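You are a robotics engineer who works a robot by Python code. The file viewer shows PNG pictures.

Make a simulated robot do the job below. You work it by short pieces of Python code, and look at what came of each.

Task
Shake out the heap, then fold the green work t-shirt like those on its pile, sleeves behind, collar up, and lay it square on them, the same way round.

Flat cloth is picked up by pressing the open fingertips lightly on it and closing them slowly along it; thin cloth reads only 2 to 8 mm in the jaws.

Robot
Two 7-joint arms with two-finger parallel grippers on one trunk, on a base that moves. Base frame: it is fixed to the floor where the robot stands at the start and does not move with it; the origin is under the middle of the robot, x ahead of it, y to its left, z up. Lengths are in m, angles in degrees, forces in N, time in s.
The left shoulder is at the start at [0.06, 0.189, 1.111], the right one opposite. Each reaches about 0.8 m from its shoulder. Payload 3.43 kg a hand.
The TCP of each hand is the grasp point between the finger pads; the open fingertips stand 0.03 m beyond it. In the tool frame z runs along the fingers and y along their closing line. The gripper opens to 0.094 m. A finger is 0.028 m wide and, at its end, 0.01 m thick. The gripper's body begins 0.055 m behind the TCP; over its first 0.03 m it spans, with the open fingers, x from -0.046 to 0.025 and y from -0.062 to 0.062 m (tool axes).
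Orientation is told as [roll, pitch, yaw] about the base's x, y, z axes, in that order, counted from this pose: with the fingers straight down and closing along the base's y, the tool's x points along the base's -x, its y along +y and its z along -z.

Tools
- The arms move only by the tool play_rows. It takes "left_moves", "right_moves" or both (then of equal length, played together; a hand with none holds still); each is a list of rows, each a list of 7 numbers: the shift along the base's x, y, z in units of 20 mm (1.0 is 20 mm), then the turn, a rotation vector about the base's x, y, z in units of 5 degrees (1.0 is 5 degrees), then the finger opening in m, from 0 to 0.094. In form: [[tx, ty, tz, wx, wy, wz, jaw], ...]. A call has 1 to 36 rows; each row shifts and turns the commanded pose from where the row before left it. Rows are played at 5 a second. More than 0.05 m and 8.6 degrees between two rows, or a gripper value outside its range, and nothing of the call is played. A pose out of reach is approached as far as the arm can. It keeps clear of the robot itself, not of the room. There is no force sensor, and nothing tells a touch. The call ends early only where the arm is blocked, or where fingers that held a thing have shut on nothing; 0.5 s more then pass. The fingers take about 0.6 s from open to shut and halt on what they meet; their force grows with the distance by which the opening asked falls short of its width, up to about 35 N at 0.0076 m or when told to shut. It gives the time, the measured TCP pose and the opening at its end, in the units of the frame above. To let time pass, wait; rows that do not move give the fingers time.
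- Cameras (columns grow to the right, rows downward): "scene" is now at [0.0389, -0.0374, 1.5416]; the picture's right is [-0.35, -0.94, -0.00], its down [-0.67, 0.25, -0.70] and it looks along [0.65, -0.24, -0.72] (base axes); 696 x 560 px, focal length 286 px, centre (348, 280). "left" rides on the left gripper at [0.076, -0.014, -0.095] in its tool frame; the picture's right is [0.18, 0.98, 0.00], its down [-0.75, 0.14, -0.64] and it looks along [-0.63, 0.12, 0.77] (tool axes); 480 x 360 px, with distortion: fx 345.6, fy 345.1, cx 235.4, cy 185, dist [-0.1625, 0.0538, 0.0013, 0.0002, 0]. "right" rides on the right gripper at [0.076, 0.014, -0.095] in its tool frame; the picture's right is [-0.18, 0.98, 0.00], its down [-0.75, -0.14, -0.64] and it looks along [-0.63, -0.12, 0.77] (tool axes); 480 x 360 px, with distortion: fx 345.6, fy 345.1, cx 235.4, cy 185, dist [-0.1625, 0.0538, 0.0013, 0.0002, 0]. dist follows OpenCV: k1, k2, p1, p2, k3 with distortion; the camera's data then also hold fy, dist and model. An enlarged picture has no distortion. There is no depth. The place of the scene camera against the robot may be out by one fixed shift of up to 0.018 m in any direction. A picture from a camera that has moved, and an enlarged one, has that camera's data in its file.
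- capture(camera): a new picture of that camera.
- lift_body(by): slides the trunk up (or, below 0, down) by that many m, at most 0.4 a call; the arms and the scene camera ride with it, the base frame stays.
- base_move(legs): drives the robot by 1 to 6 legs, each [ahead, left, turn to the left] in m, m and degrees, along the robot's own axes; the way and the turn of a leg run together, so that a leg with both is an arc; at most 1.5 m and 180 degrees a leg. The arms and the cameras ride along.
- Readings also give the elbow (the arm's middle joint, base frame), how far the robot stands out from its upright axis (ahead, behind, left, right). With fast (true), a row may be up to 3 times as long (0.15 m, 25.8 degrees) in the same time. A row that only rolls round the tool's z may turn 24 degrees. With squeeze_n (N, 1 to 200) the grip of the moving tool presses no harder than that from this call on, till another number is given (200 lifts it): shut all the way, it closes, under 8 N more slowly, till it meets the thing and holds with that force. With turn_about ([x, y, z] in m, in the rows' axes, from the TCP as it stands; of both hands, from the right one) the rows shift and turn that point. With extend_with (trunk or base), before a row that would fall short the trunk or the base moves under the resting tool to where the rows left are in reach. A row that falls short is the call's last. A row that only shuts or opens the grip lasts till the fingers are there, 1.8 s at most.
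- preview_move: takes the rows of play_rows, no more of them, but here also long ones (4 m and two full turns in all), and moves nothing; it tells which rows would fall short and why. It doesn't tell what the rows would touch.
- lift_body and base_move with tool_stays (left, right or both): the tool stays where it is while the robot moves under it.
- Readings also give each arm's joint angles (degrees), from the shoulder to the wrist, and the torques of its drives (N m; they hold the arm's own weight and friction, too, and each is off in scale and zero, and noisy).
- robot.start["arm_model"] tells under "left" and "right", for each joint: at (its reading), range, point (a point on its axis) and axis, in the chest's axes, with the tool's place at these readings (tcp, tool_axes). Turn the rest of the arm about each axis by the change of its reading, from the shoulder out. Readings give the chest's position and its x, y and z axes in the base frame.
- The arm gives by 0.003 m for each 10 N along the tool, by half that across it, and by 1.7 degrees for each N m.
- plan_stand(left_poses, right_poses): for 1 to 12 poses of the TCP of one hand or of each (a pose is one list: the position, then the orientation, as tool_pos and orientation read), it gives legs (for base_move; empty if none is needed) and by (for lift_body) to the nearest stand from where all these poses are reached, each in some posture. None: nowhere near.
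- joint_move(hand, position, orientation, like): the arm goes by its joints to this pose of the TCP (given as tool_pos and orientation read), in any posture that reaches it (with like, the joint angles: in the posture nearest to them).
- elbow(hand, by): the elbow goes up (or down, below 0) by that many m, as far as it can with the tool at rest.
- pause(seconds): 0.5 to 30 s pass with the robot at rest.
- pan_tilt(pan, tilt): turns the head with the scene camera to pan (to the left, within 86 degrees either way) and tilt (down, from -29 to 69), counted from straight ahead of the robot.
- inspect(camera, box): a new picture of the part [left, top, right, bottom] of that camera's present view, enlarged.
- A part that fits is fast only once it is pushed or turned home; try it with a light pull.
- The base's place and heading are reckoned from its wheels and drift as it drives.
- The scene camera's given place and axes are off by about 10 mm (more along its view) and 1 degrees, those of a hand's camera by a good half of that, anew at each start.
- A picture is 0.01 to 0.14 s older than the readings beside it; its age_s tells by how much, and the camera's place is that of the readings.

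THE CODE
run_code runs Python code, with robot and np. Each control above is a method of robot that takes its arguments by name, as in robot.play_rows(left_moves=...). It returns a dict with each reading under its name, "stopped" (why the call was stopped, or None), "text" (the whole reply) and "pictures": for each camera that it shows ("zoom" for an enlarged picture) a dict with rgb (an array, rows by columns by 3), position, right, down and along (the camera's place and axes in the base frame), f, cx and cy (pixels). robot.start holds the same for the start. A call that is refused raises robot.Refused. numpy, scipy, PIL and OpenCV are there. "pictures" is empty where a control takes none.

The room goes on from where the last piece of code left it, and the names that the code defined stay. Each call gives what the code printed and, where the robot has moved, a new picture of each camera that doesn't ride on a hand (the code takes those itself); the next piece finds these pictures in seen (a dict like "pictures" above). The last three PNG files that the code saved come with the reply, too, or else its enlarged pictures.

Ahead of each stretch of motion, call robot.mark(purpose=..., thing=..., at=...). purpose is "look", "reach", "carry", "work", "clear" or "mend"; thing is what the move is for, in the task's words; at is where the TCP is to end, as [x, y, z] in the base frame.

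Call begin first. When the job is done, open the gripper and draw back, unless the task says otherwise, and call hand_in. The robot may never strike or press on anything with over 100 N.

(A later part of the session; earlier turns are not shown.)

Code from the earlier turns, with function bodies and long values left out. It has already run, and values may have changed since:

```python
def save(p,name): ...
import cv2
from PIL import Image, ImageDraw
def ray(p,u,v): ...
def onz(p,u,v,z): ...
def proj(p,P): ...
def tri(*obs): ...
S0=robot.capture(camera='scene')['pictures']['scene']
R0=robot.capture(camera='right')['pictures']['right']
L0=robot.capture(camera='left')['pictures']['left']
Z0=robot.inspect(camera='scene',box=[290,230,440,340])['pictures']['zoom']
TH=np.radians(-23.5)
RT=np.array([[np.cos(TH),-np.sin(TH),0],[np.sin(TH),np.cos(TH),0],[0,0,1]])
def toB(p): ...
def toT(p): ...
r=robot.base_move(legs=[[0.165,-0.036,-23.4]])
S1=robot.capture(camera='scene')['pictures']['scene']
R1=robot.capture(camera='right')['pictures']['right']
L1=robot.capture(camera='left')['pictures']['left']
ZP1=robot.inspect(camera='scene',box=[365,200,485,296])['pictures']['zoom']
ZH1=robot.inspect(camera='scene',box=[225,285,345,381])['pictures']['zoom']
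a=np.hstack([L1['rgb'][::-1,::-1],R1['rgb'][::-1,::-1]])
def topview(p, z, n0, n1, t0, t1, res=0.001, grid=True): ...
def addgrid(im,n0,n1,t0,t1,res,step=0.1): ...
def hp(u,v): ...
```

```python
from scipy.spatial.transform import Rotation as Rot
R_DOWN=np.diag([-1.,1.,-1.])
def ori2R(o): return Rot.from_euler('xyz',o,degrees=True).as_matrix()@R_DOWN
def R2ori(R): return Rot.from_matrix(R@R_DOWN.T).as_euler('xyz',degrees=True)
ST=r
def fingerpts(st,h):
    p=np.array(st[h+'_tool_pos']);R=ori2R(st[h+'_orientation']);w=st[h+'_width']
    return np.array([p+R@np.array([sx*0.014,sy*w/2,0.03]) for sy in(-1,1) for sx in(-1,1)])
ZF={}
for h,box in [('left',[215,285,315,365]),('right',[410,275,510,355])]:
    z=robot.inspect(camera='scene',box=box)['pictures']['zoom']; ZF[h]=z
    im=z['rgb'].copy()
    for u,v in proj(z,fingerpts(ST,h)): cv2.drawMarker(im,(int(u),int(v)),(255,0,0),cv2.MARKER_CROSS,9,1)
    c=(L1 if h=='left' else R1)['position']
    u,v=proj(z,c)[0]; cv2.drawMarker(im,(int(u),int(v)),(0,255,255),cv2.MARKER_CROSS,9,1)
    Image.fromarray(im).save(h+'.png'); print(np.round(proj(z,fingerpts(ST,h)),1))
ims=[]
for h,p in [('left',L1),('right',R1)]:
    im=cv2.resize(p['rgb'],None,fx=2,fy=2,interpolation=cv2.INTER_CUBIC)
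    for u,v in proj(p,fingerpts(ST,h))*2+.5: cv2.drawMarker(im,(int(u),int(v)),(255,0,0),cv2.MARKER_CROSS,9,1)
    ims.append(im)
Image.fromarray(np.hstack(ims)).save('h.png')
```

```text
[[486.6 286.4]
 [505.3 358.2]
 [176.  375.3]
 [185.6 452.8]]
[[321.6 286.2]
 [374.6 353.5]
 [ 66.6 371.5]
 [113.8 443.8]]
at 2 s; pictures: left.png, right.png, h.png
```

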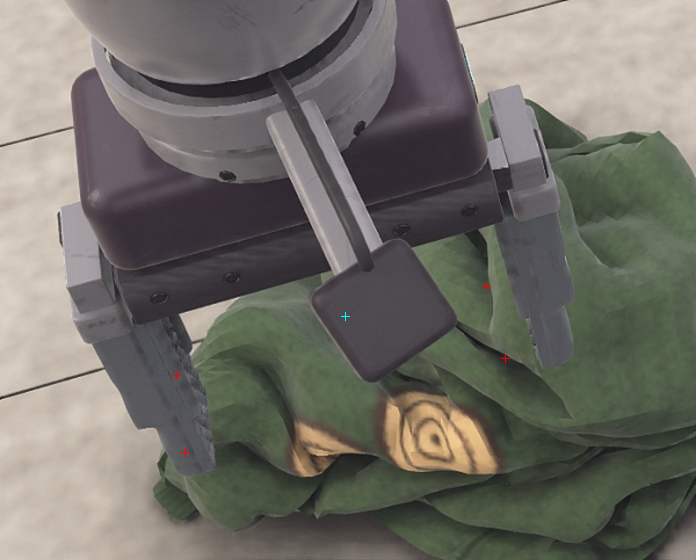

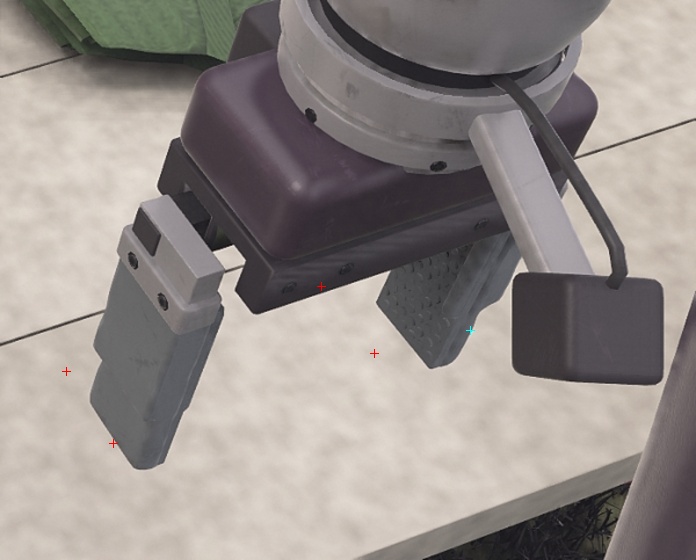

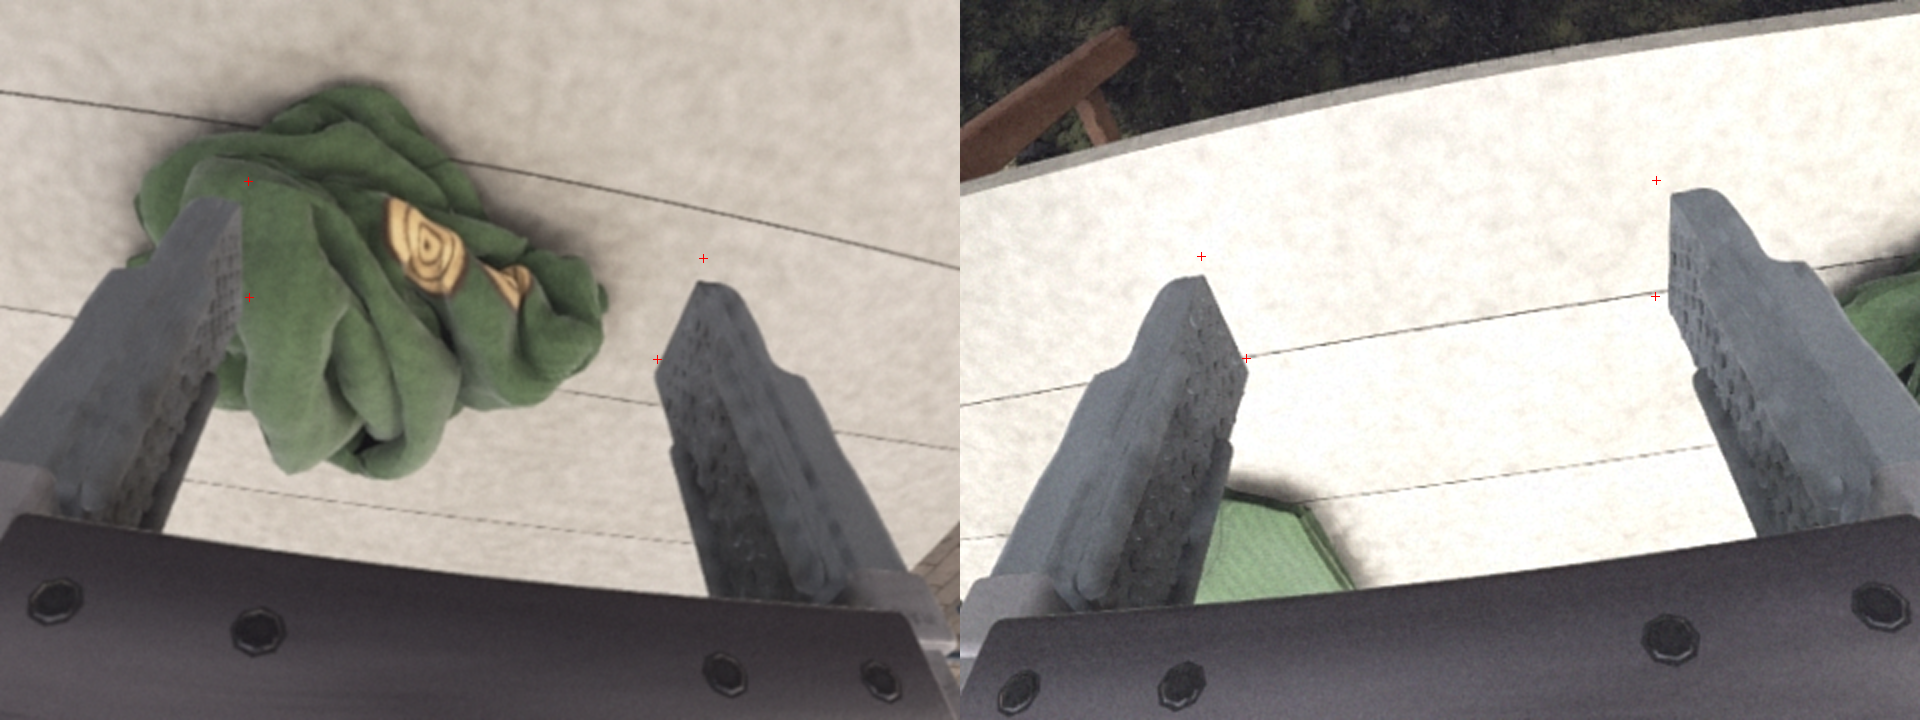

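```python
from scipy.optimize import least_squares
def tag(p,cam,st): p['cam']=cam; p['st']=st; return p
for p,c,s in [(S0,'scene',0),(Z0,'scene',0),(R0,'right',0),(L0,'left',0),(S1,'scene',1),(ZP1,'scene',1),(ZH1,'scene',1),(ZF['left'],'scene',1),(ZF['right'],'scene',1),(R1,'right',1),(L1,'left',1)]: tag(p,c,s)
CAL={c:np.zeros(6) for c in('scene','left','right')}
def corr(p,cal=None,odo=None):
    cal=cal or CAL
    c=cal[p['cam']]
    M=np.stack([p['right'],p['down'],p['along']],1); U,_,Vt=np.linalg.svd(M); M=U@Vt
    pos=p['position']+M@c[3:]; M=M@Rot.from_rotvec(c[:3]).as_matrix()
    if odo is not None:
        Q=Rot.from_rotvec([0,0,odo[2]]).as_matrix(); pos=Q@pos+np.array([odo[0],odo[1],0]); M=Q@M
    q=dict(p); q.update(position=pos,right=M[:,0],down=M[:,1],along=M[:,2]); return q
def sc(pts,s): return [((u+.5)/s-.5,(v+.5)/s-.5) for u,v in pts]
SEAM=[(S0,0,sc([(374,681),(1359,729)],2)),(R0,0,sc([(0,158),(1060,361)],3)),(L0,0,sc([(0,61),(995,623)],3)),
(Z0,1,[(10,381),(630,407)]),(R0,1,sc([(0,474),(1130,660)],3)),(L0,1,sc([(330,566),(905,828)],3)),
(Z0,2,[(0,235),(696,261)]),(R0,2,sc([(0,688),(670,790)],3)),(L0,2,sc([(272,751),(460,828)],3)),(Z0,3,[(0,116),(695,139)]),(Z0,4,[(0,17),(695,38)]),
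(R1,0,[hp(965,706),hp(1915,524)]),(R1,1,[hp(1215,429),hp(1630,364)]),(R1,2,[hp(1170,273),hp(1580,217)]),(L1,1,[hp(2,452),hp(958,627)]),(L1,2,[hp(2,269),hp(958,411)]),(L1,3,[hp(270,176),hp(770,239)]),
(ZH1,1,[(58,559),(695,353)]),(ZP1,2,[(56,559),(325,482)]),(ZP1,3,[(0,389),(190,341)]),(ZP1,4,[(0,239),(570,105)]),(ZF['right'],1,[(0,344),(695,119)]),(ZF['right'],0,[(358,559),(640,453)]),(ZF['left'],2,[(0,398),(102,370)]),(ZF['left'],3,[(0,146),(565,0)])]
PTS=[[(Z0,298,312),(R0,349.5,258),(ZH1,305,366),(L1,*hp(532,474))],[(ZP1,340,474),(R1,*hp(1583,205))]]
def fp(st,h,sx,sy,tipz=0.027,hw=0.013):
    p=np.array(st[h+'_tool_pos']);R=ori2R(st[h+'_orientation']);w=st[h+'_width']
    return p+R@np.array([sx*hw,sy*w/2,tipz])
FING=[(ZF['left'],ST,'left',1,-1,(540,369)),(ZF['left'],ST,'left',1,1,(214,470)),(ZF['right'],ST,'right',-1,-1,(376,301)),(ZF['right'],ST,'right',1,-1,(431,368)),(ZF['right'],ST,'right',1,1,(163,462))]
for (u,v),sx,sy in [((241,202),1,-1),((241,320),-1,-1),((698,280),1,1),((655,378),-1,1)]: FING.append((L1,ST,'left',sx,sy,sc([(u,v)],2)[0]))
for (u,v),sx,sy in [((1203,275),1,-1),((1248,372),-1,-1),((1671,194),1,1),((1669,314),-1,1)]: FING.append((R1,ST,'right',sx,sy,sc([(u-960,v)],2)[0]))
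def bundle(nst,ref,verbose=True):
    def unpack(x):
        cal={'scene':x[0:6],'left':x[6:12],'right':x[12:18]}; zt,n0,dn,yaw,tipz,hw=x[18:24]; odo=x[24:24+3*nst].reshape(nst,3); return cal,zt,n0,dn,yaw,tipz,hw,odo
    def res(x):
        cal,zt,n0,dn,yaw,tipz,hw,odo=unpack(x); out=[]
        nv=np.array([np.cos(TH+yaw),np.sin(TH+yaw),0])
        for p,k,pts in SEAM:
            q=corr(p,cal,odo[p['st']])
            for u,v in pts:
                P=onz(q,u,v,zt); out.append((P@nv-(n0+k*dn))/(0.0015 if k else 0.003))
        for obs in PTS:
            X,e=tri(*[(corr(p,cal,odo[p['st']]),u,v) for p,u,v in obs]); out+=list(np.array(e)/0.0015)
        for p,st,h,sx,sy,(u,v) in FING:
            q=corr(p,cal); X=fp(st,h,sx,sy,tipz,hw); o,d=ray(q,u,v); e=(X-o)-d*((X-o)@d); out+=list(e/(0.003 if p['cam']=='scene' else 0.001))
        out+=list(cal['scene']/np.array([.015]*3+[.014]*3))
        for c in('left','right'): out+=list(cal[c]/np.array([.009]*3+[.005]*3))
        out+=[(tipz-0.029)/0.002,(hw-0.013)/0.001]
        for i in range(nst): out+=list(odo[i]/(np.array([1e-5]*3) if i==ref else np.array([.004,.004,.006])))
        return np.array(out)
    x0=np.zeros(24+3*nst); x0[18:24]=[0.81,0.49,0.145,0,0.028,0.013]
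    s=least_squares(res,x0,loss='soft_l1',x_scale=0.01); cal,zt,n0,dn,yaw,tipz,hw,odo=unpack(s.x)
    sd=np.sqrt(np.diag(np.linalg.inv(s.jac.T@s.jac)))
    if verbose:
        for c in cal: print(c,np.round(np.degrees(cal[c][:3]),2),np.round(cal[c][3:],4))
        print('zt',zt,'+-',sd[18],'n0',n0,'dn',dn,'yaw',np.degrees(yaw),tipz,hw,'odo',np.round(odo,4),'rms',np.sqrt(np.mean(s.fun**2)),np.abs(s.fun).max())
    return cal,zt,n0,dn,yaw
cal,ZT,N0,DN,YAW=bundle(2,1); CAL.update(cal)
q=corr(ZP1)
X,e=tri(*[(corr(p),u,v) for p,u,v in PTS[1]]); print(toT(X),e)
X,e=tri(*[(corr(p),u,v) for p,u,v in PTS[0]]); print(toT(X),e)
```

```text
scene [ 0.37 -0.14 -0.03] [-0.0102 -0.0004  0.0081]
left [ 0.28  0.11 -0.73] [ 0.0012 -0.0026  0.0003]
right [0.18 0.57 0.45] [-0.0032 -0.0022  0.0021]
zt 0.7999189916230828 +- 0.00496458603675475 n0 0.5003977422932782 dn 0.14632598511447406 yaw 0.33911448495328067 0.028077196614554187 0.01368677189339105 odo [[-0.0001 -0.0017  0.0043]
 [ 0.      0.     -0.    ]] rms 0.4367390946707408 1.4132786839412157
[ 0.77449398 -0.50984987  0.82995878] [np.float64(0.00031210107378881166), np.float64(0.00031210107378880445)]
[0.66428283 0.00803555 0.86475609] [np.float64(0.0006665575011806176), np.float64(0.00021217066601982007), np.float64(0.0010754071214059792), np.float64(0.001397964700693866)]
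at 2 s; pictures: none, as the robot has not moved
```

```python
ZT=0.80
q=corr(ZP1)
pp=[toT(onz(q,u,v,0.83)) for u,v in [(82,199),(395,100),(555,232),(340,474),(440,484),(262,212),(338,186),(351,248)]]
print(np.round(pp,3))
print('w',np.linalg.norm(pp[0]-pp[1]))
print('tbl corners',toT(onz(corr(S0),186.8,340.3,ZT)),toT(onz(corr(S0),679.3,364.3,ZT)),toT(onz(q,466,16,ZT)))
for nm,obs in [('peak r',[(Z0,469,194),(ZH1,491,111)]),('top',[(Z0,380,149),(L1,*hp(670,246))]),('left tab',[(Z0,147,305),(ZH1,70,408),(L1,*hp(353,420))]),('right flap',[(Z0,532,296),(ZH1,617,208),(R0,213.5,243)]),
 ('loop',[(Z0,328,178),(L1,*hp(598,277))]),('near',[(Z0,352,431),(ZH1,428,501),(L1,*hp(598,634))]),('leftlump',[(Z0,215,214),(L1,*hp(430,314))]),('corner',[(Z0,452,354),(ZH1,542,345),(L1,*hp(762,558))])]:
    X,e=tri(*[(corr(p),u,v) for p,u,v in obs]); print(nm,np.round(toT(X),3),np.round(e,4))
Image.fromarray(topview(corr(Z0),0.85,0.55,0.9,-0.22,0.2,0.0005)).save('t.png')
Image.fromarray(topview(corr(S1),0.80,0.35,1.5,-1.0,0.55,0.00125)).save('t2.png')
print(toT(ST['left_tool_pos']),toT(ST['right_tool_pos']),toT(ST['chest position']))
```

```text
[[ 1.076 -0.479  0.83 ]
 [ 1.108 -0.755  0.83 ]
 [ 0.928 -0.771  0.83 ]
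 [ 0.775 -0.51   0.83 ]
 [ 0.747 -0.561  0.83 ]
 [ 1.018 -0.592  0.83 ]
 [ 1.027 -0.658  0.83 ]
 [ 0.961 -0.629  0.83 ]]
w 0.2777003208466079
tbl corners [0.49956944 0.50192262 0.8       ] [ 0.49952617 -0.90930244  0.8       ] [ 1.23569447 -0.91105231  0.8       ]
peak r [ 0.764 -0.11   0.888] [0.0011 0.0011]
top [ 0.825 -0.048  0.875] [0.0001 0.0001]
left tab [0.709 0.12  0.817] [0.0005 0.0039 0.0034]
right flap [ 0.741 -0.165  0.807] [0.0009 0.0014 0.0022]
loop [ 0.802 -0.009  0.863] [0.0007 0.0007]
near [ 0.614 -0.033  0.801] [0.001  0.0025 0.0027]
leftlump [0.714 0.068 0.908] [0.001 0.001]
corner [ 0.645 -0.099  0.853] [0.0028 0.001  0.0023]
[0.58211589 0.01245084 1.0567    ] [ 0.47793795 -0.35485427  1.053     ] [ 0.17207828 -0.00227242  1.1106    ]
at 2 s; pictures: t.png, t2.png
```

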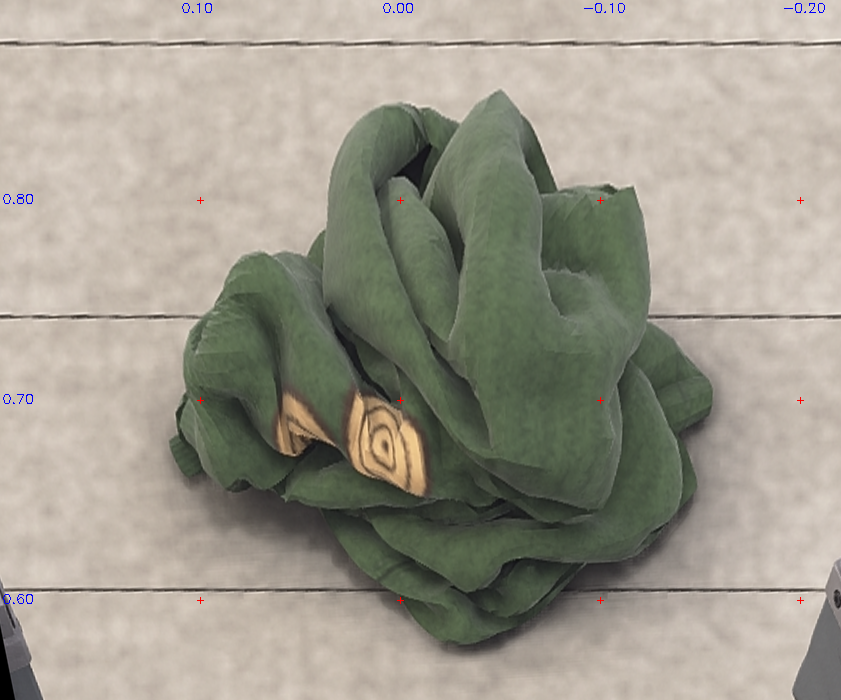

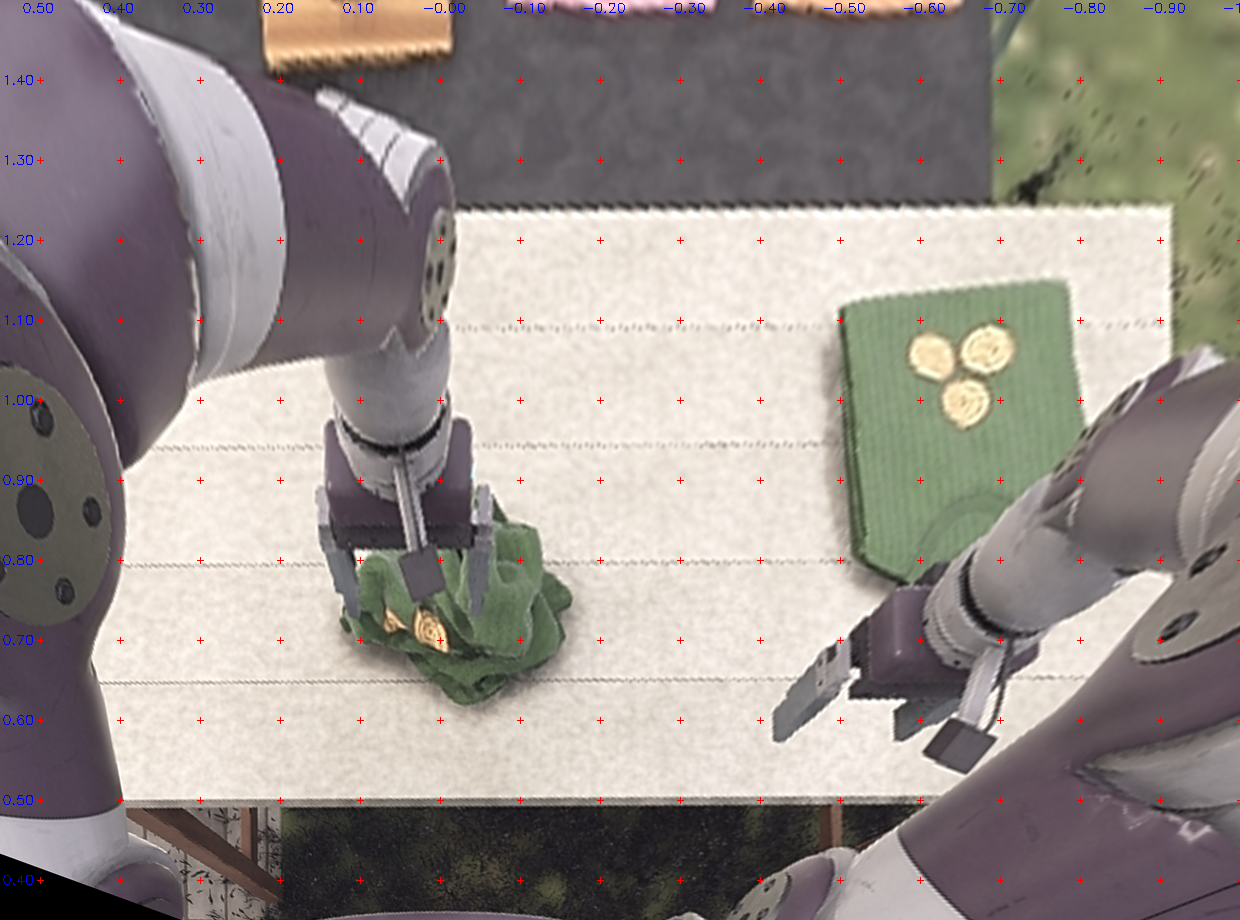

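```python
def zoom(cam,box,name=None,st=None):
    z=robot.inspect(camera=cam,box=[int(b) for b in box])['pictures']['zoom']; tag(z,cam,st if st is not None else STN)
    if cam!='scene':  # turn the upside-down hand picture round
        H,W=z['rgb'].shape[:2]; z['rgb']=np.ascontiguousarray(z['rgb'][::-1,::-1]); z['cx']=W-1-z['cx']; z['cy']=H-1-z['cy']
        c=corr(z); z['raw']=dict(z); z.update(position=c['position'],right=-c['right'],down=-c['down'],along=c['along'])
    else:
        c=corr(z); z['raw']=dict(z); z.update(position=c['position'],right=c['right'],down=c['down'],along=c['along'])
    if name: Image.fromarray(enh(z['rgb'])).save(name)
    return z
def enh(im,g=1.0,s=1.6):
    im=cv2.resize(im,None,fx=s,fy=s,interpolation=cv2.INTER_CUBIC) if s!=1 else im
    return im
STN=1
def enh(im):
    lab=cv2.cvtColor(im,cv2.COLOR_RGB2LAB); lab[...,0]=cv2.createCLAHE(2.5,(3,3)).apply(lab[...,0]); return cv2.cvtColor(lab,cv2.COLOR_LAB2RGB)
a=zoom('left',[180,80,320,185]); b=zoom('left',[60,30,260,180]); c=zoom('left',[100,130,260,250])
for i,z in enumerate([a,b,c]): Image.fromarray(cv2.resize(enh(z['rgb']),None,fx=2,fy=2,interpolation=cv2.INTER_CUBIC)).save('z%d.png'%i)
print(a['rgb'].shape)
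```

```text
(358, 480, 3)
at 2 s; pictures: z0.png, z1.png, z2.png
```

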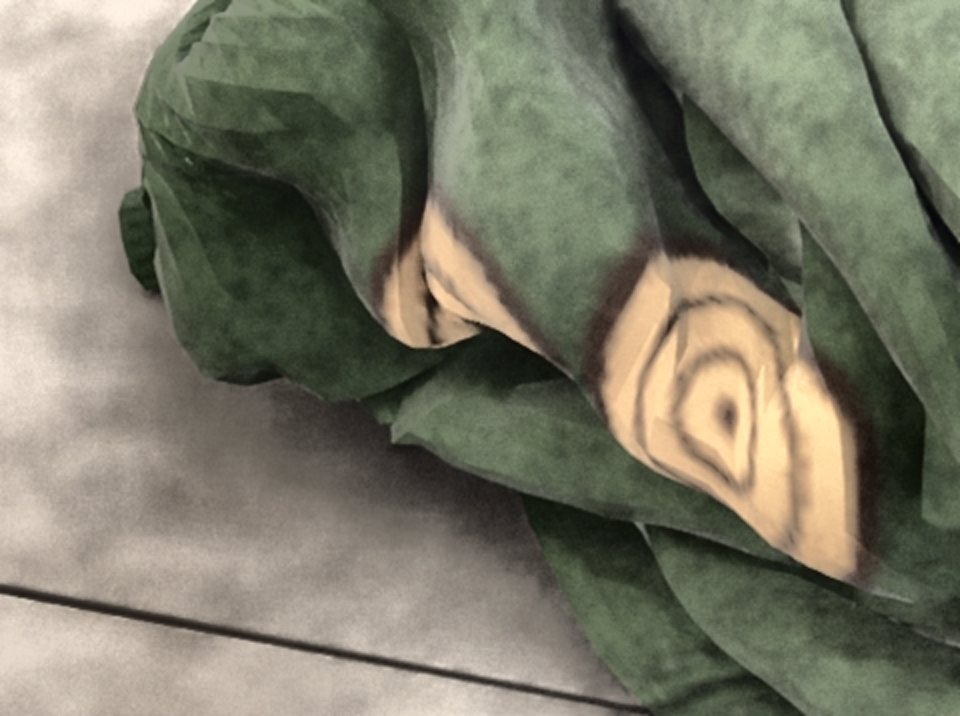

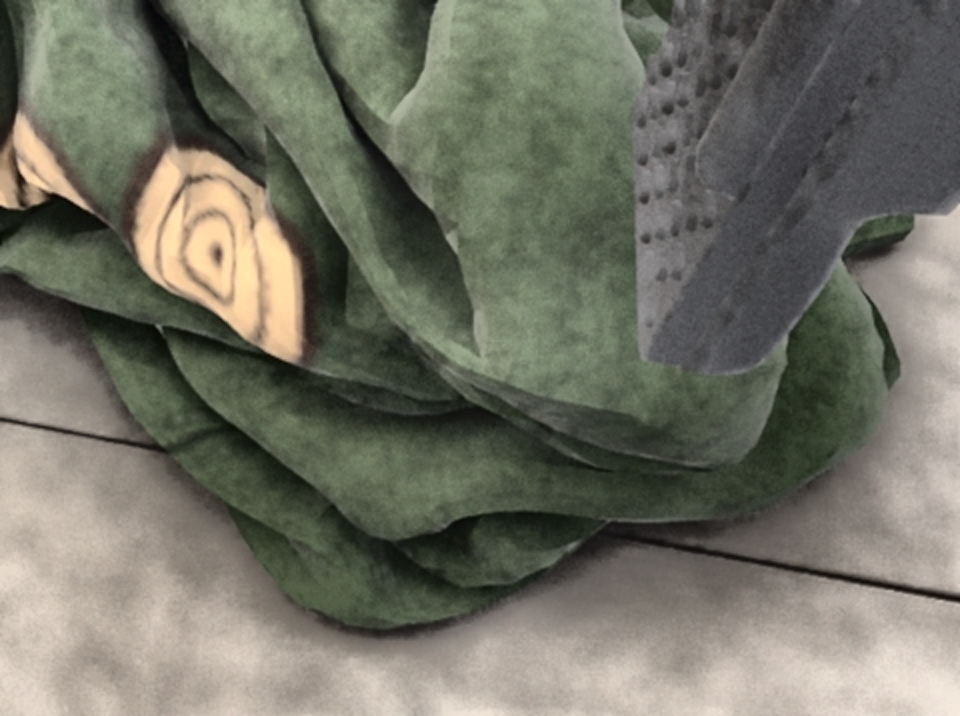

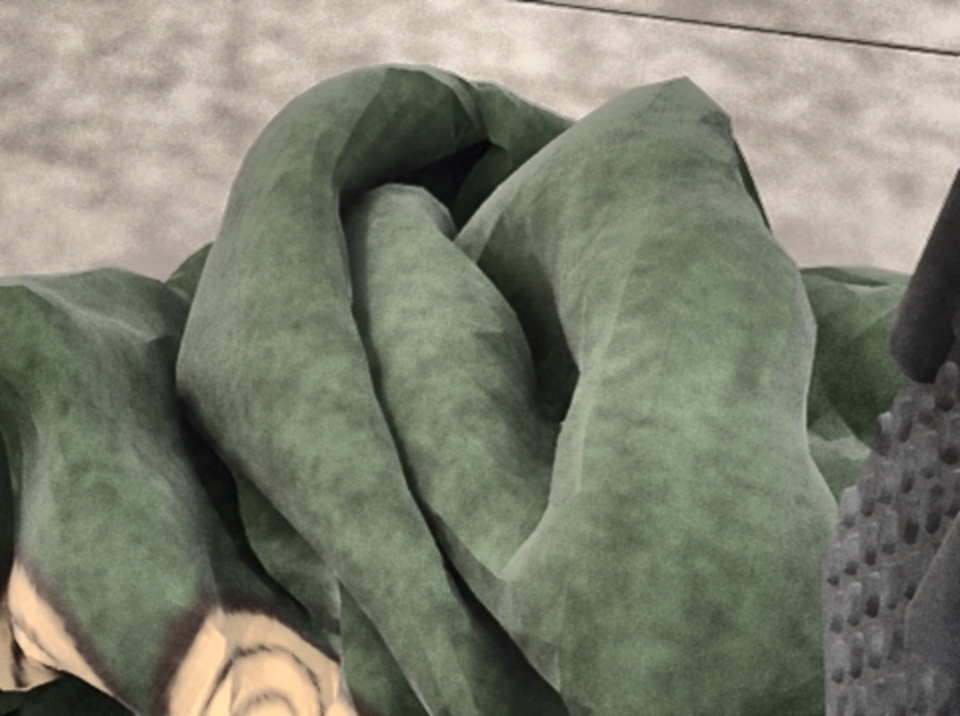

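```python
from scipy.interpolate import PchipInterpolator
from scipy.spatial.transform import Slerp
def O(yaw=0,tilt=0,roll=0,spin=0):
    # orientation in the table frame: tilt>0 fingers point ahead (along yaw), roll>0 fingers point left, spin about the fingers
    return Rot.from_euler('z',yaw,degrees=True).as_matrix()@Rot.from_euler('y',-tilt,degrees=True).as_matrix()@Rot.from_euler('x',roll,degrees=True).as_matrix()@Rot.from_euler('z',spin,degrees=True).as_matrix()@R_DOWN
def cur(h): return toT(ST[h+'_tool_pos']),RT.T@ori2R(ST[h+'_orientation'])
JAW={'left':0.094,'right':0.094}
def path(h,keys,N):
    # keys: (row, pos or None, R or None, jaw or None), table frame; returns poses for rows 0..N
    p,R=cur(h); ks=[0];ps=[p];Rs=[R];js=[JAW[h]]
    for k,P,Q,j in keys:
        ks.append(k);ps.append(np.array(P,float) if P is not None else ps[-1]);Rs.append(Q if Q is not None else Rs[-1]);js.append(j if j is not None else js[-1])
    if ks[-1]<N: ks.append(N);ps.append(ps[-1]);Rs.append(Rs[-1]);js.append(js[-1])
    t=np.arange(N+1)
    P=PchipInterpolator(ks,np.array(ps))(t) if len(ks)>2 else np.array([np.interp(t,ks,np.array(ps)[:,i]) for i in range(3)]).T
    return P,Slerp(ks,Rot.from_matrix(Rs))(t).as_matrix(),np.interp(t,ks,js)
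def torows(P,Rs,J):
    rows=[]
    for i in range(1,len(P)):
        d=RT@(P[i]-P[i-1]); w=RT@Rot.from_matrix(Rs[i]@Rs[i-1].T).as_rotvec(degrees=True)
        rows.append([float(x) for x in list(d/0.02)+list(w/5)+[np.clip(J[i],0,0.094)]])
    return rows
def mk(left=None,right=None):
    N=max(k[-1][0] for k in(left,right) if k); a={}
    for h,k in(('left',left),('right',right)):
        if k: a[h+'_moves']=torows(*path(h,k,N))
    return a
def steps(a): return {k:(len(v),round(max(np.linalg.norm(r[:3]) for r in v)*0.02,3),round(max(np.linalg.norm(r[3:6]) for r in v)*5,1)) for k,v in a.items()}
def show():
    for h in('left','right'):
        p,R=cur(h); print(h,np.round(p,4),'z',np.round(R[:,2],2),'y',np.round(R[:,1],2),'w',ST[h+'_width'],'q',ST[h+'_joint angles'])
    print('t',ST['time_s'],'chest',np.round(toT(ST['chest position']),3),'head',round(ST['robot x, y, heading'][2]+23.5,1),'stopped',ST['stopped'],'out',ST['stands out'])
def upd(r):
    global ST
    ST=r; return r
def play(a,**kw):
    r=upd(robot.play_rows(**a,**kw))
    for k,v in a.items(): JAW[k.split('_')[0]]=v[-1][6]
    if r['stopped']: print('STOPPED',r['stopped'])
    return r
def go(left=None,right=None,**kw): return play(mk(left,right),**kw)
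def pre(left=None,right=None):
    a=mk(left,right); print(steps(a)); print(robot.preview_move(**a)['text'])
def mark(purpose,thing,p): robot.mark(purpose=purpose,thing=thing,at=[float(x) for x in toB(p)])
AM=robot.start['arm_model']
def fk(h,q,full=False):
    m=AM[h]; T=np.eye(4); pts=[]
    for i in range(7):
        a=np.array(m['axis'][i]);a=a/np.linalg.norm(a);p=np.array(m['point'][i])
        pts.append((T@np.r_[p,1])[:3])
        R=Rot.from_rotvec(a*np.radians(q[i]-m['at'][i])).as_matrix(); E=np.eye(4);E[:3,:3]=R;E[:3,3]=p-R@p; T=T@E
    P=(T@np.r_[m['tcp'],1])[:3]; R=T[:3,:3]@np.array(m['tool_axes']).T
    return (P,R,np.array(pts)) if full else (P,R)
def ik(h,P,R,chest,hd=0,q0=None):
    C=Rot.from_euler('z',hd,degrees=True).as_matrix(); Pc=C.T@(np.array(P)-np.array(chest)); Rc=C.T@R
    rg=np.array(AM[h]['range']); q0=np.clip(np.array(q0 if q0 is not None else ST[h+'_joint angles'],float),rg[:,0]+1,rg[:,1]-1)
    def f(q):
        p,r=fk(h,q); return np.r_[(p-Pc)*1000,Rot.from_matrix(r@Rc.T).as_rotvec(degrees=True)*3,(q-q0)*0.003]
    s=least_squares(f,q0,bounds=(rg[:,0],rg[:,1])); return s.x,np.linalg.norm(s.fun[:3]),np.linalg.norm(s.fun[3:6])/3
show()
ch=toT(ST['chest position'])
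for P,R in [((0.70,0.085,0.875),O(0,10)),((0.72,0.05,1.2),O(0,50)),((0.72,0.05,1.55),O(0,90)),((0.65,0.05,1.6),O(0,90)),((0.72,0.05,1.6),O(0,100))]:
    q,e,a=ik('left',P,R,ch); print(P,np.round(q),round(e,1),round(a,1))
pre(left=[(4,(0.68,0.08,0.98),O(0,10),0.07),(8,(0.70,0.085,0.875),None,None),(16,(0.71,0.07,1.2),O(0,50),0),(25,(0.70,0.05,1.58),O(0,95),0)])
```

```text
left [0.5821 0.0125 1.0567] z [-0.    0.01 -1.  ] y [-0.    1.    0.01] w 0.0941 q [-26.8, 17.6, 9.1, 98.0, -0.3, 55.5, 26.9]
right [ 0.4779 -0.3549  1.053 ] z [ 0. -0. -1.] y [-0.  1. -0.] w 0.0941 q [33.9, 1.8, 10.3, 120.7, -0.2, 46.9, -33.7]
t 2.1 chest [ 0.172 -0.002  1.111] head 0.4 stopped None out [0.47, 0.25, 0.28, 0.42]
(0.7, 0.085, 0.875) [-13.  43.  17.  85.  -5.  25.  18.] 0.0 0.0
(0.72, 0.05, 1.2) [-23.   3.  18.  92. -43.  25.  55.] 0.0 0.0
(0.72, 0.05, 1.55) [-26.  11.  -8.  66. -54.  32.  50.] 0.0 0.0
(0.65, 0.05, 1.6) [-33.   8. -13.  64. -51.  44.  42.] 0.0 0.0
(0.72, 0.05, 1.6) [-26.  14.  -8.  60. -63.  28.  56.] 0.0 0.0
{'left_moves': (25, np.float64(0.054), np.float64(5.0))}
every row is in reach
at 2 s; pictures: scene
```

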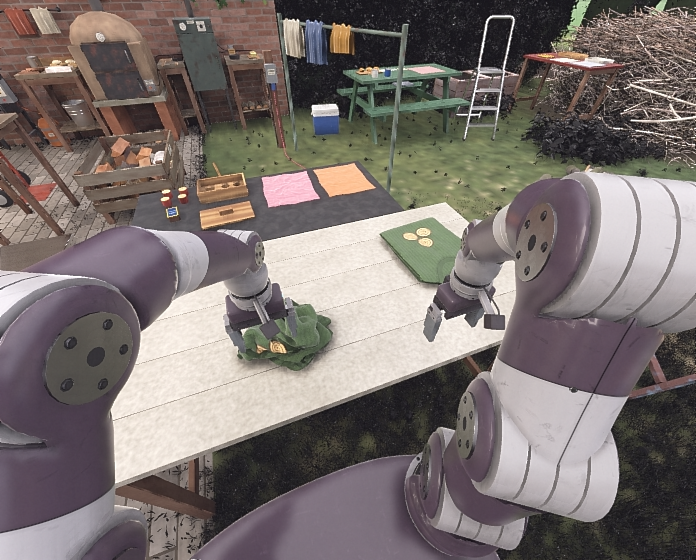

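```python
def cap(cam):
    p=tag(robot.capture(camera=cam)['pictures'][cam],cam,STN); c=corr(p); c['raw']=p
    return c
def hview(p,name,s=2.5,pts=None):
    im=cv2.resize(p['rgb'],None,fx=s,fy=s,interpolation=cv2.INTER_CUBIC)
    if pts is not None:
        for u,v in (proj(p,np.array([toB(x) for x in pts]))+.5)*s-.5: cv2.drawMarker(im,(int(u),int(v)),(255,0,0),cv2.MARKER_CROSS,11,1)
    if p['cam']!='scene': im=im[::-1,::-1]
    Image.fromarray(np.ascontiguousarray(im)).save(name)
def hpx(u,v,s=2.5): return (479-((u+.5)/s-.5),359-((v+.5)/s-.5))
mark('reach','collar lump of the heap',(0.70,0.09,0.87))
upd(robot.pan_tilt(pan=0,tilt=45))
go(left=[(5,(0.675,0.095,0.965),O(0,10),0.07)])
show()
L2=cap('left'); hview(L2,'l.png',pts=[(0.70,0.09,0.87),(0.709,0.12,0.817)])
Z2=zoom('scene',[270,270,400,375],'z.png')
```

```text
left [0.6751 0.0951 0.9649] z [ 0.17  0.   -0.99] y [-0.  1.  0.] w 0.0699 q [-12.9, 28.2, 15.1, 93.7, -4.1, 33.3, 16.1]
right [ 0.4773 -0.3543  1.0533] z [ 0. -0. -1.] y [-0.  1. -0.] w 0.0941 q [33.9, 1.7, 10.3, 120.8, -0.1, 46.9, -33.8]
t 5.2 chest [ 0.172 -0.002  1.11 ] head 0.4 stopped None out [0.54, 0.25, 0.27, 0.42]
at 5 s; pictures: scene, l.png, z.png
```

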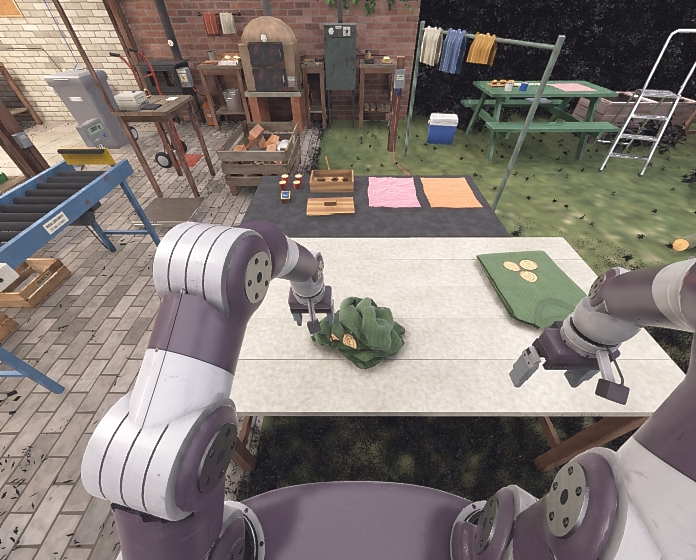

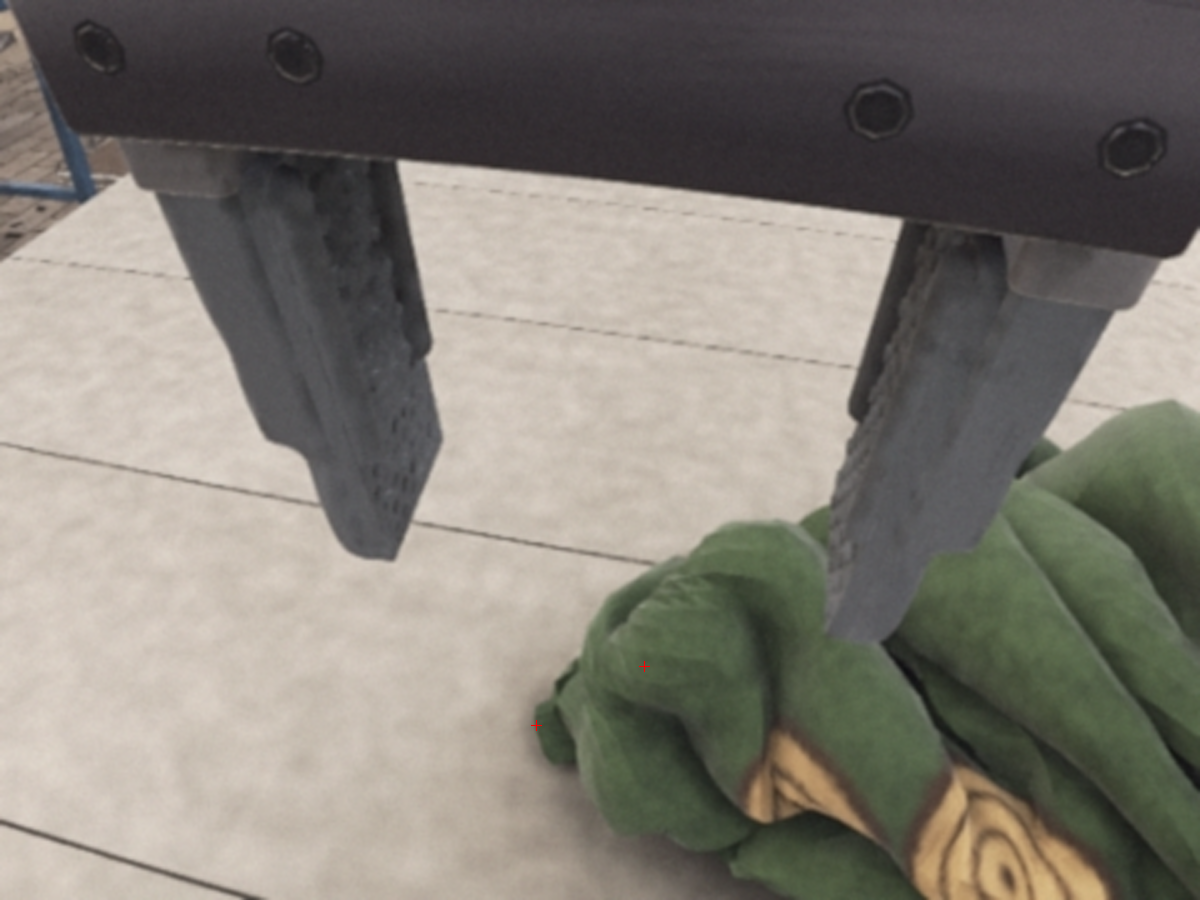

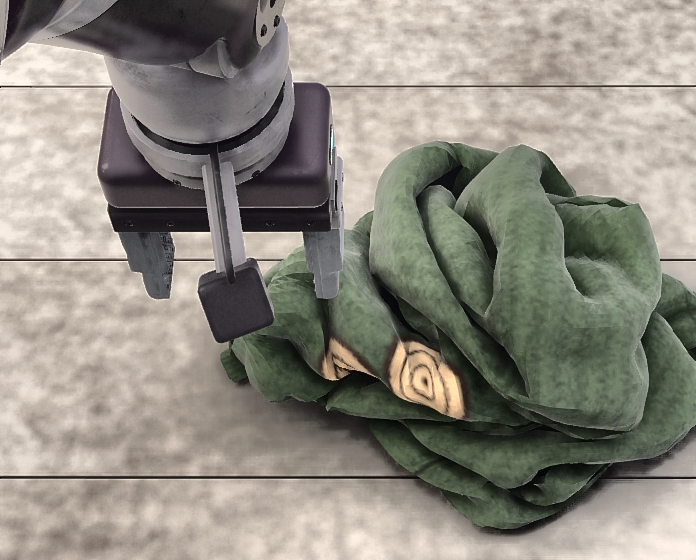

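```python
ZP2=zoom('scene',[465,235,605,347]); Image.fromarray(topview(ZP2,0.83,0.68,1.2,-0.88,-0.42,0.0006)).save('pile.png')
go(left=[(4,(0.70,0.092,0.855),O(0,10),0.07)])
go(left=[(1,None,None,0.0)])
print(ST['left_width'])
mark('work','shake out the heap',(0.70,0.05,1.60))
go(left=[(3,(0.70,0.09,0.93),O(0,15),0),(11,(0.71,0.07,1.25),O(-5,55),0),(21,(0.70,0.05,1.60),O(-15,95),0)])
show()
```

```text
0.0071
left [0.7002 0.0503 1.5993] z [ 0.96 -0.26  0.08] y [0.26 0.97 0.  ] w 0.0069 q [-17.4, 8.4, -6.9, 60.3, -5.6, 23.5, 4.9]
right [ 0.4769 -0.3543  1.0534] z [ 0. -0. -1.] y [-0.  1. -0.] w 0.0941 q [33.9, 1.7, 10.3, 120.7, -0.2, 46.9, -33.7]
t 13.0 chest [ 0.171 -0.002  1.11 ] head 0.4 stopped None out [0.57, 0.25, 0.27, 0.42]
at 13 s; pictures: scene, pile.png
```

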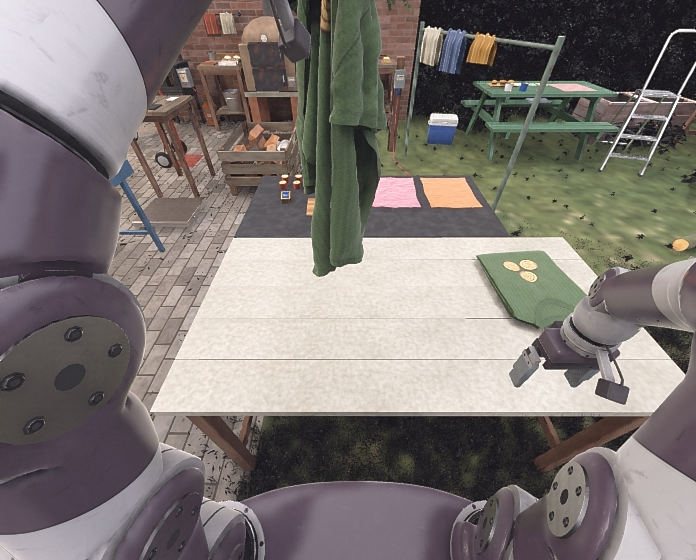

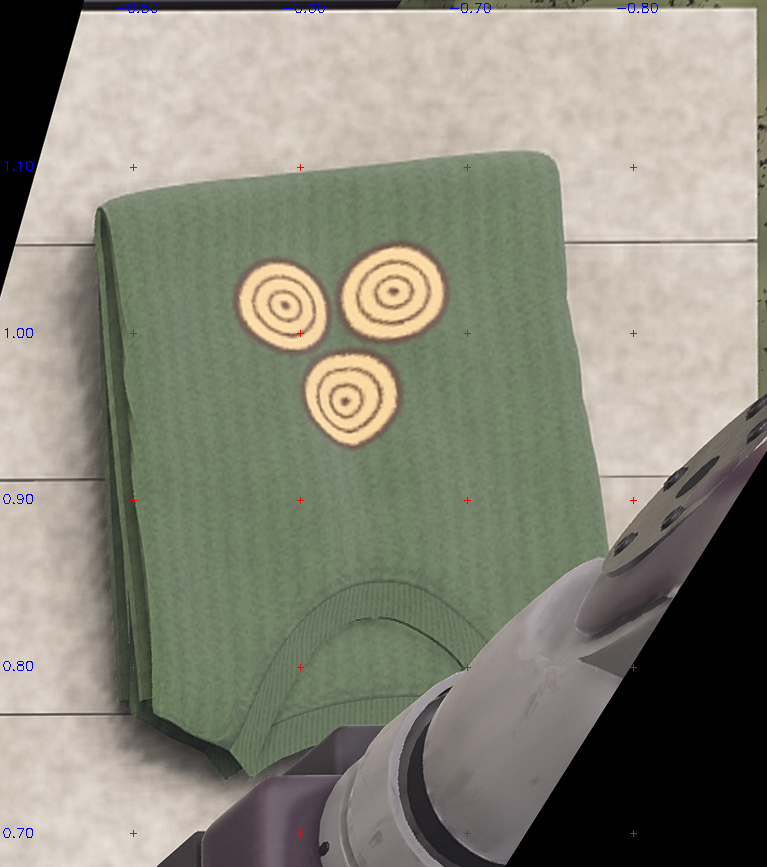

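```python
mark('work','shake out the heap',(0.70,0.05,1.55))
def shake_rows(amp,n,jaw=0.0,end=0.0):
    rows=[]
    for i in range(n):
        rows+=[[0,0,-amp/0.02,0,0,0,jaw],[0,0,(amp+(end if i==n-1 else 0))/0.02,0,0,0,jaw]]
    return rows
play({'left_moves':shake_rows(0.13,3,0.0,-0.05)},fast=True)
show()
upd(robot.pan_tilt(pan=0,tilt=25))
Z3=zoom('scene',[200,100,500,440],'z.png'); print(Z3['rgb'].shape)
L3=cap('left'); hview(L3,'l.png')
```

```text
left [0.7005 0.0505 1.4886] z [ 0.96 -0.26  0.09] y [0.26 0.96 0.  ] w 0.0069 q [-17.1, -16.1, 26.9, 73.3, -62.5, 1.9, 62.2]
right [ 0.4769 -0.3542  1.0533] z [ 0. -0. -1.] y [-0.  1. -0.] w 0.0941 q [33.9, 9.0, -4.1, 128.3, -0.2, 46.5, -33.7]
t 15.1 chest [ 0.171 -0.002  1.107] head 0.4 stopped None out [0.57, 0.25, 0.27, 0.42]
(560, 696, 3)
at 17 s; pictures: scene, z.png, l.png
```

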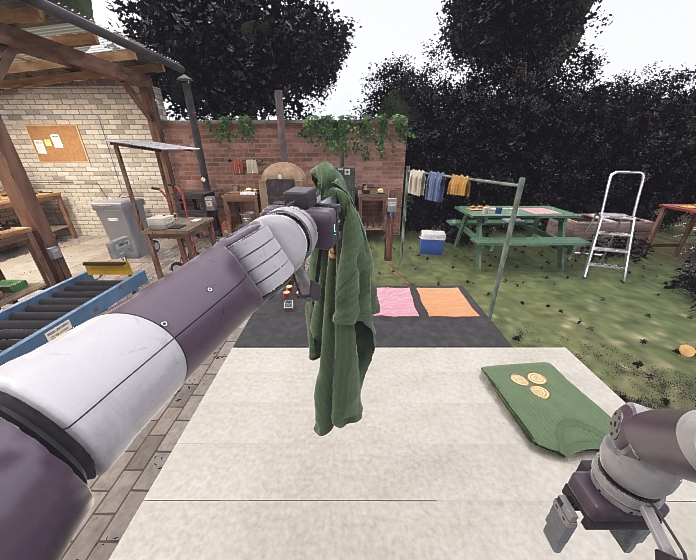

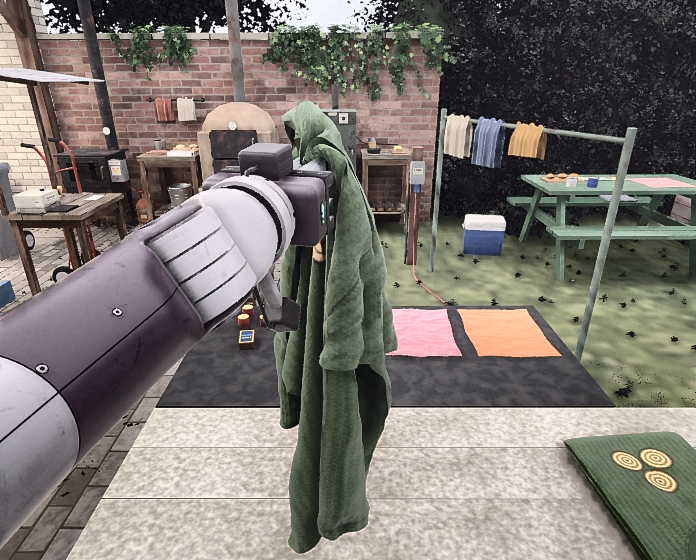

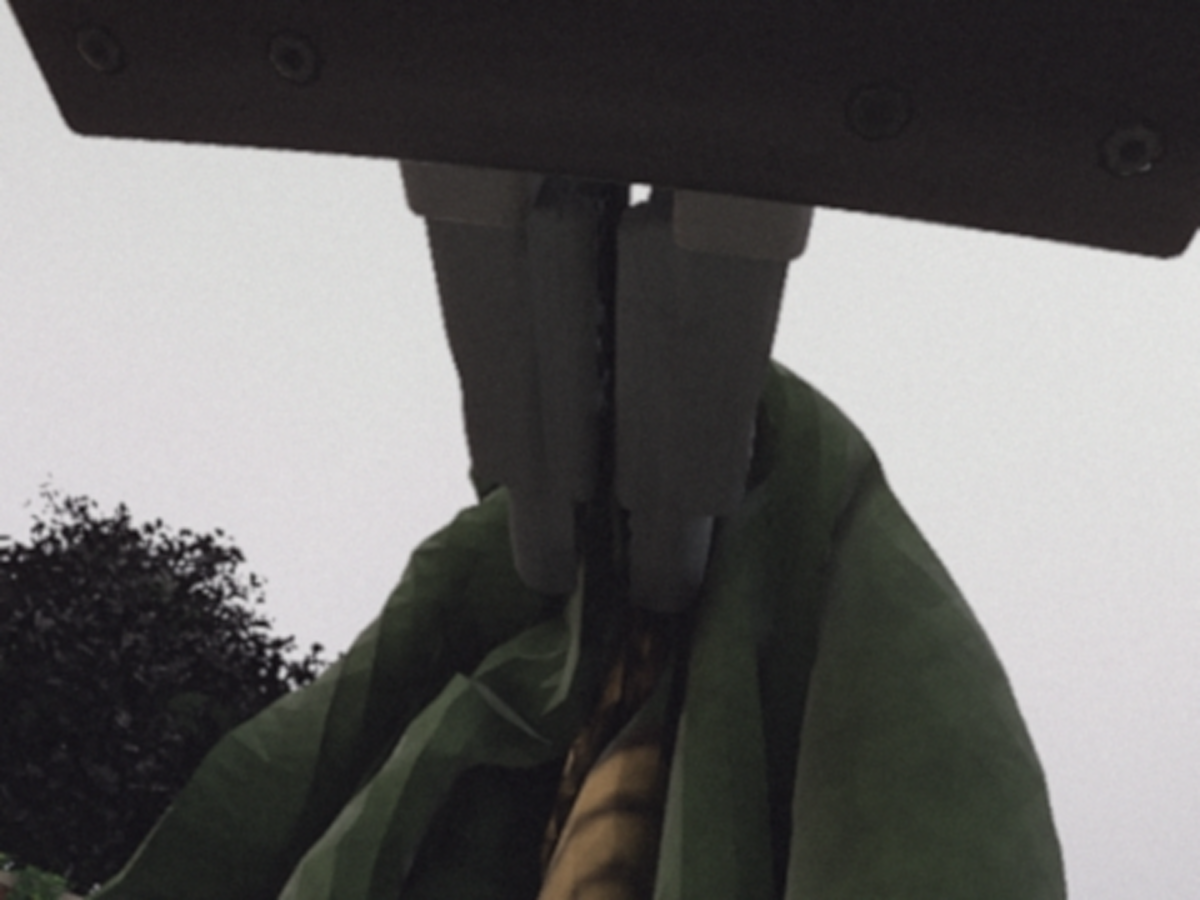

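```python
show()
A=zoom('scene',[285,155,395,255]); B=zoom('scene',[285,245,395,345]); C=zoom('scene',[285,335,395,440])
def bright(im,g=0.7): return (255*(im/255.)**g).astype(np.uint8)
for i,z in enumerate([A,B,C]): Image.fromarray(cv2.resize(enh(bright(z['rgb'])),None,fx=1.5,fy=1.5,interpolation=cv2.INTER_CUBIC)).save('z%d.png'%i)
```

```text
left [0.7006 0.0504 1.4883] z [ 0.96 -0.26  0.09] y [0.26 0.97 0.  ] w 0.0069 q [-17.1, -16.0, 26.7, 73.5, -62.3, 1.9, 62.0]
right [ 0.4768 -0.3543  1.0534] z [ 0. -0. -1.] y [-0.  1. -0.] w 0.0941 q [33.9, 9.0, -4.0, 128.3, -0.2, 46.5, -33.7]
t 16.7 chest [ 0.171 -0.002  1.107] head 0.4 stopped None out [0.57, 0.25, 0.27, 0.42]
at 17 s; pictures: z0.png, z1.png, z2.png
```

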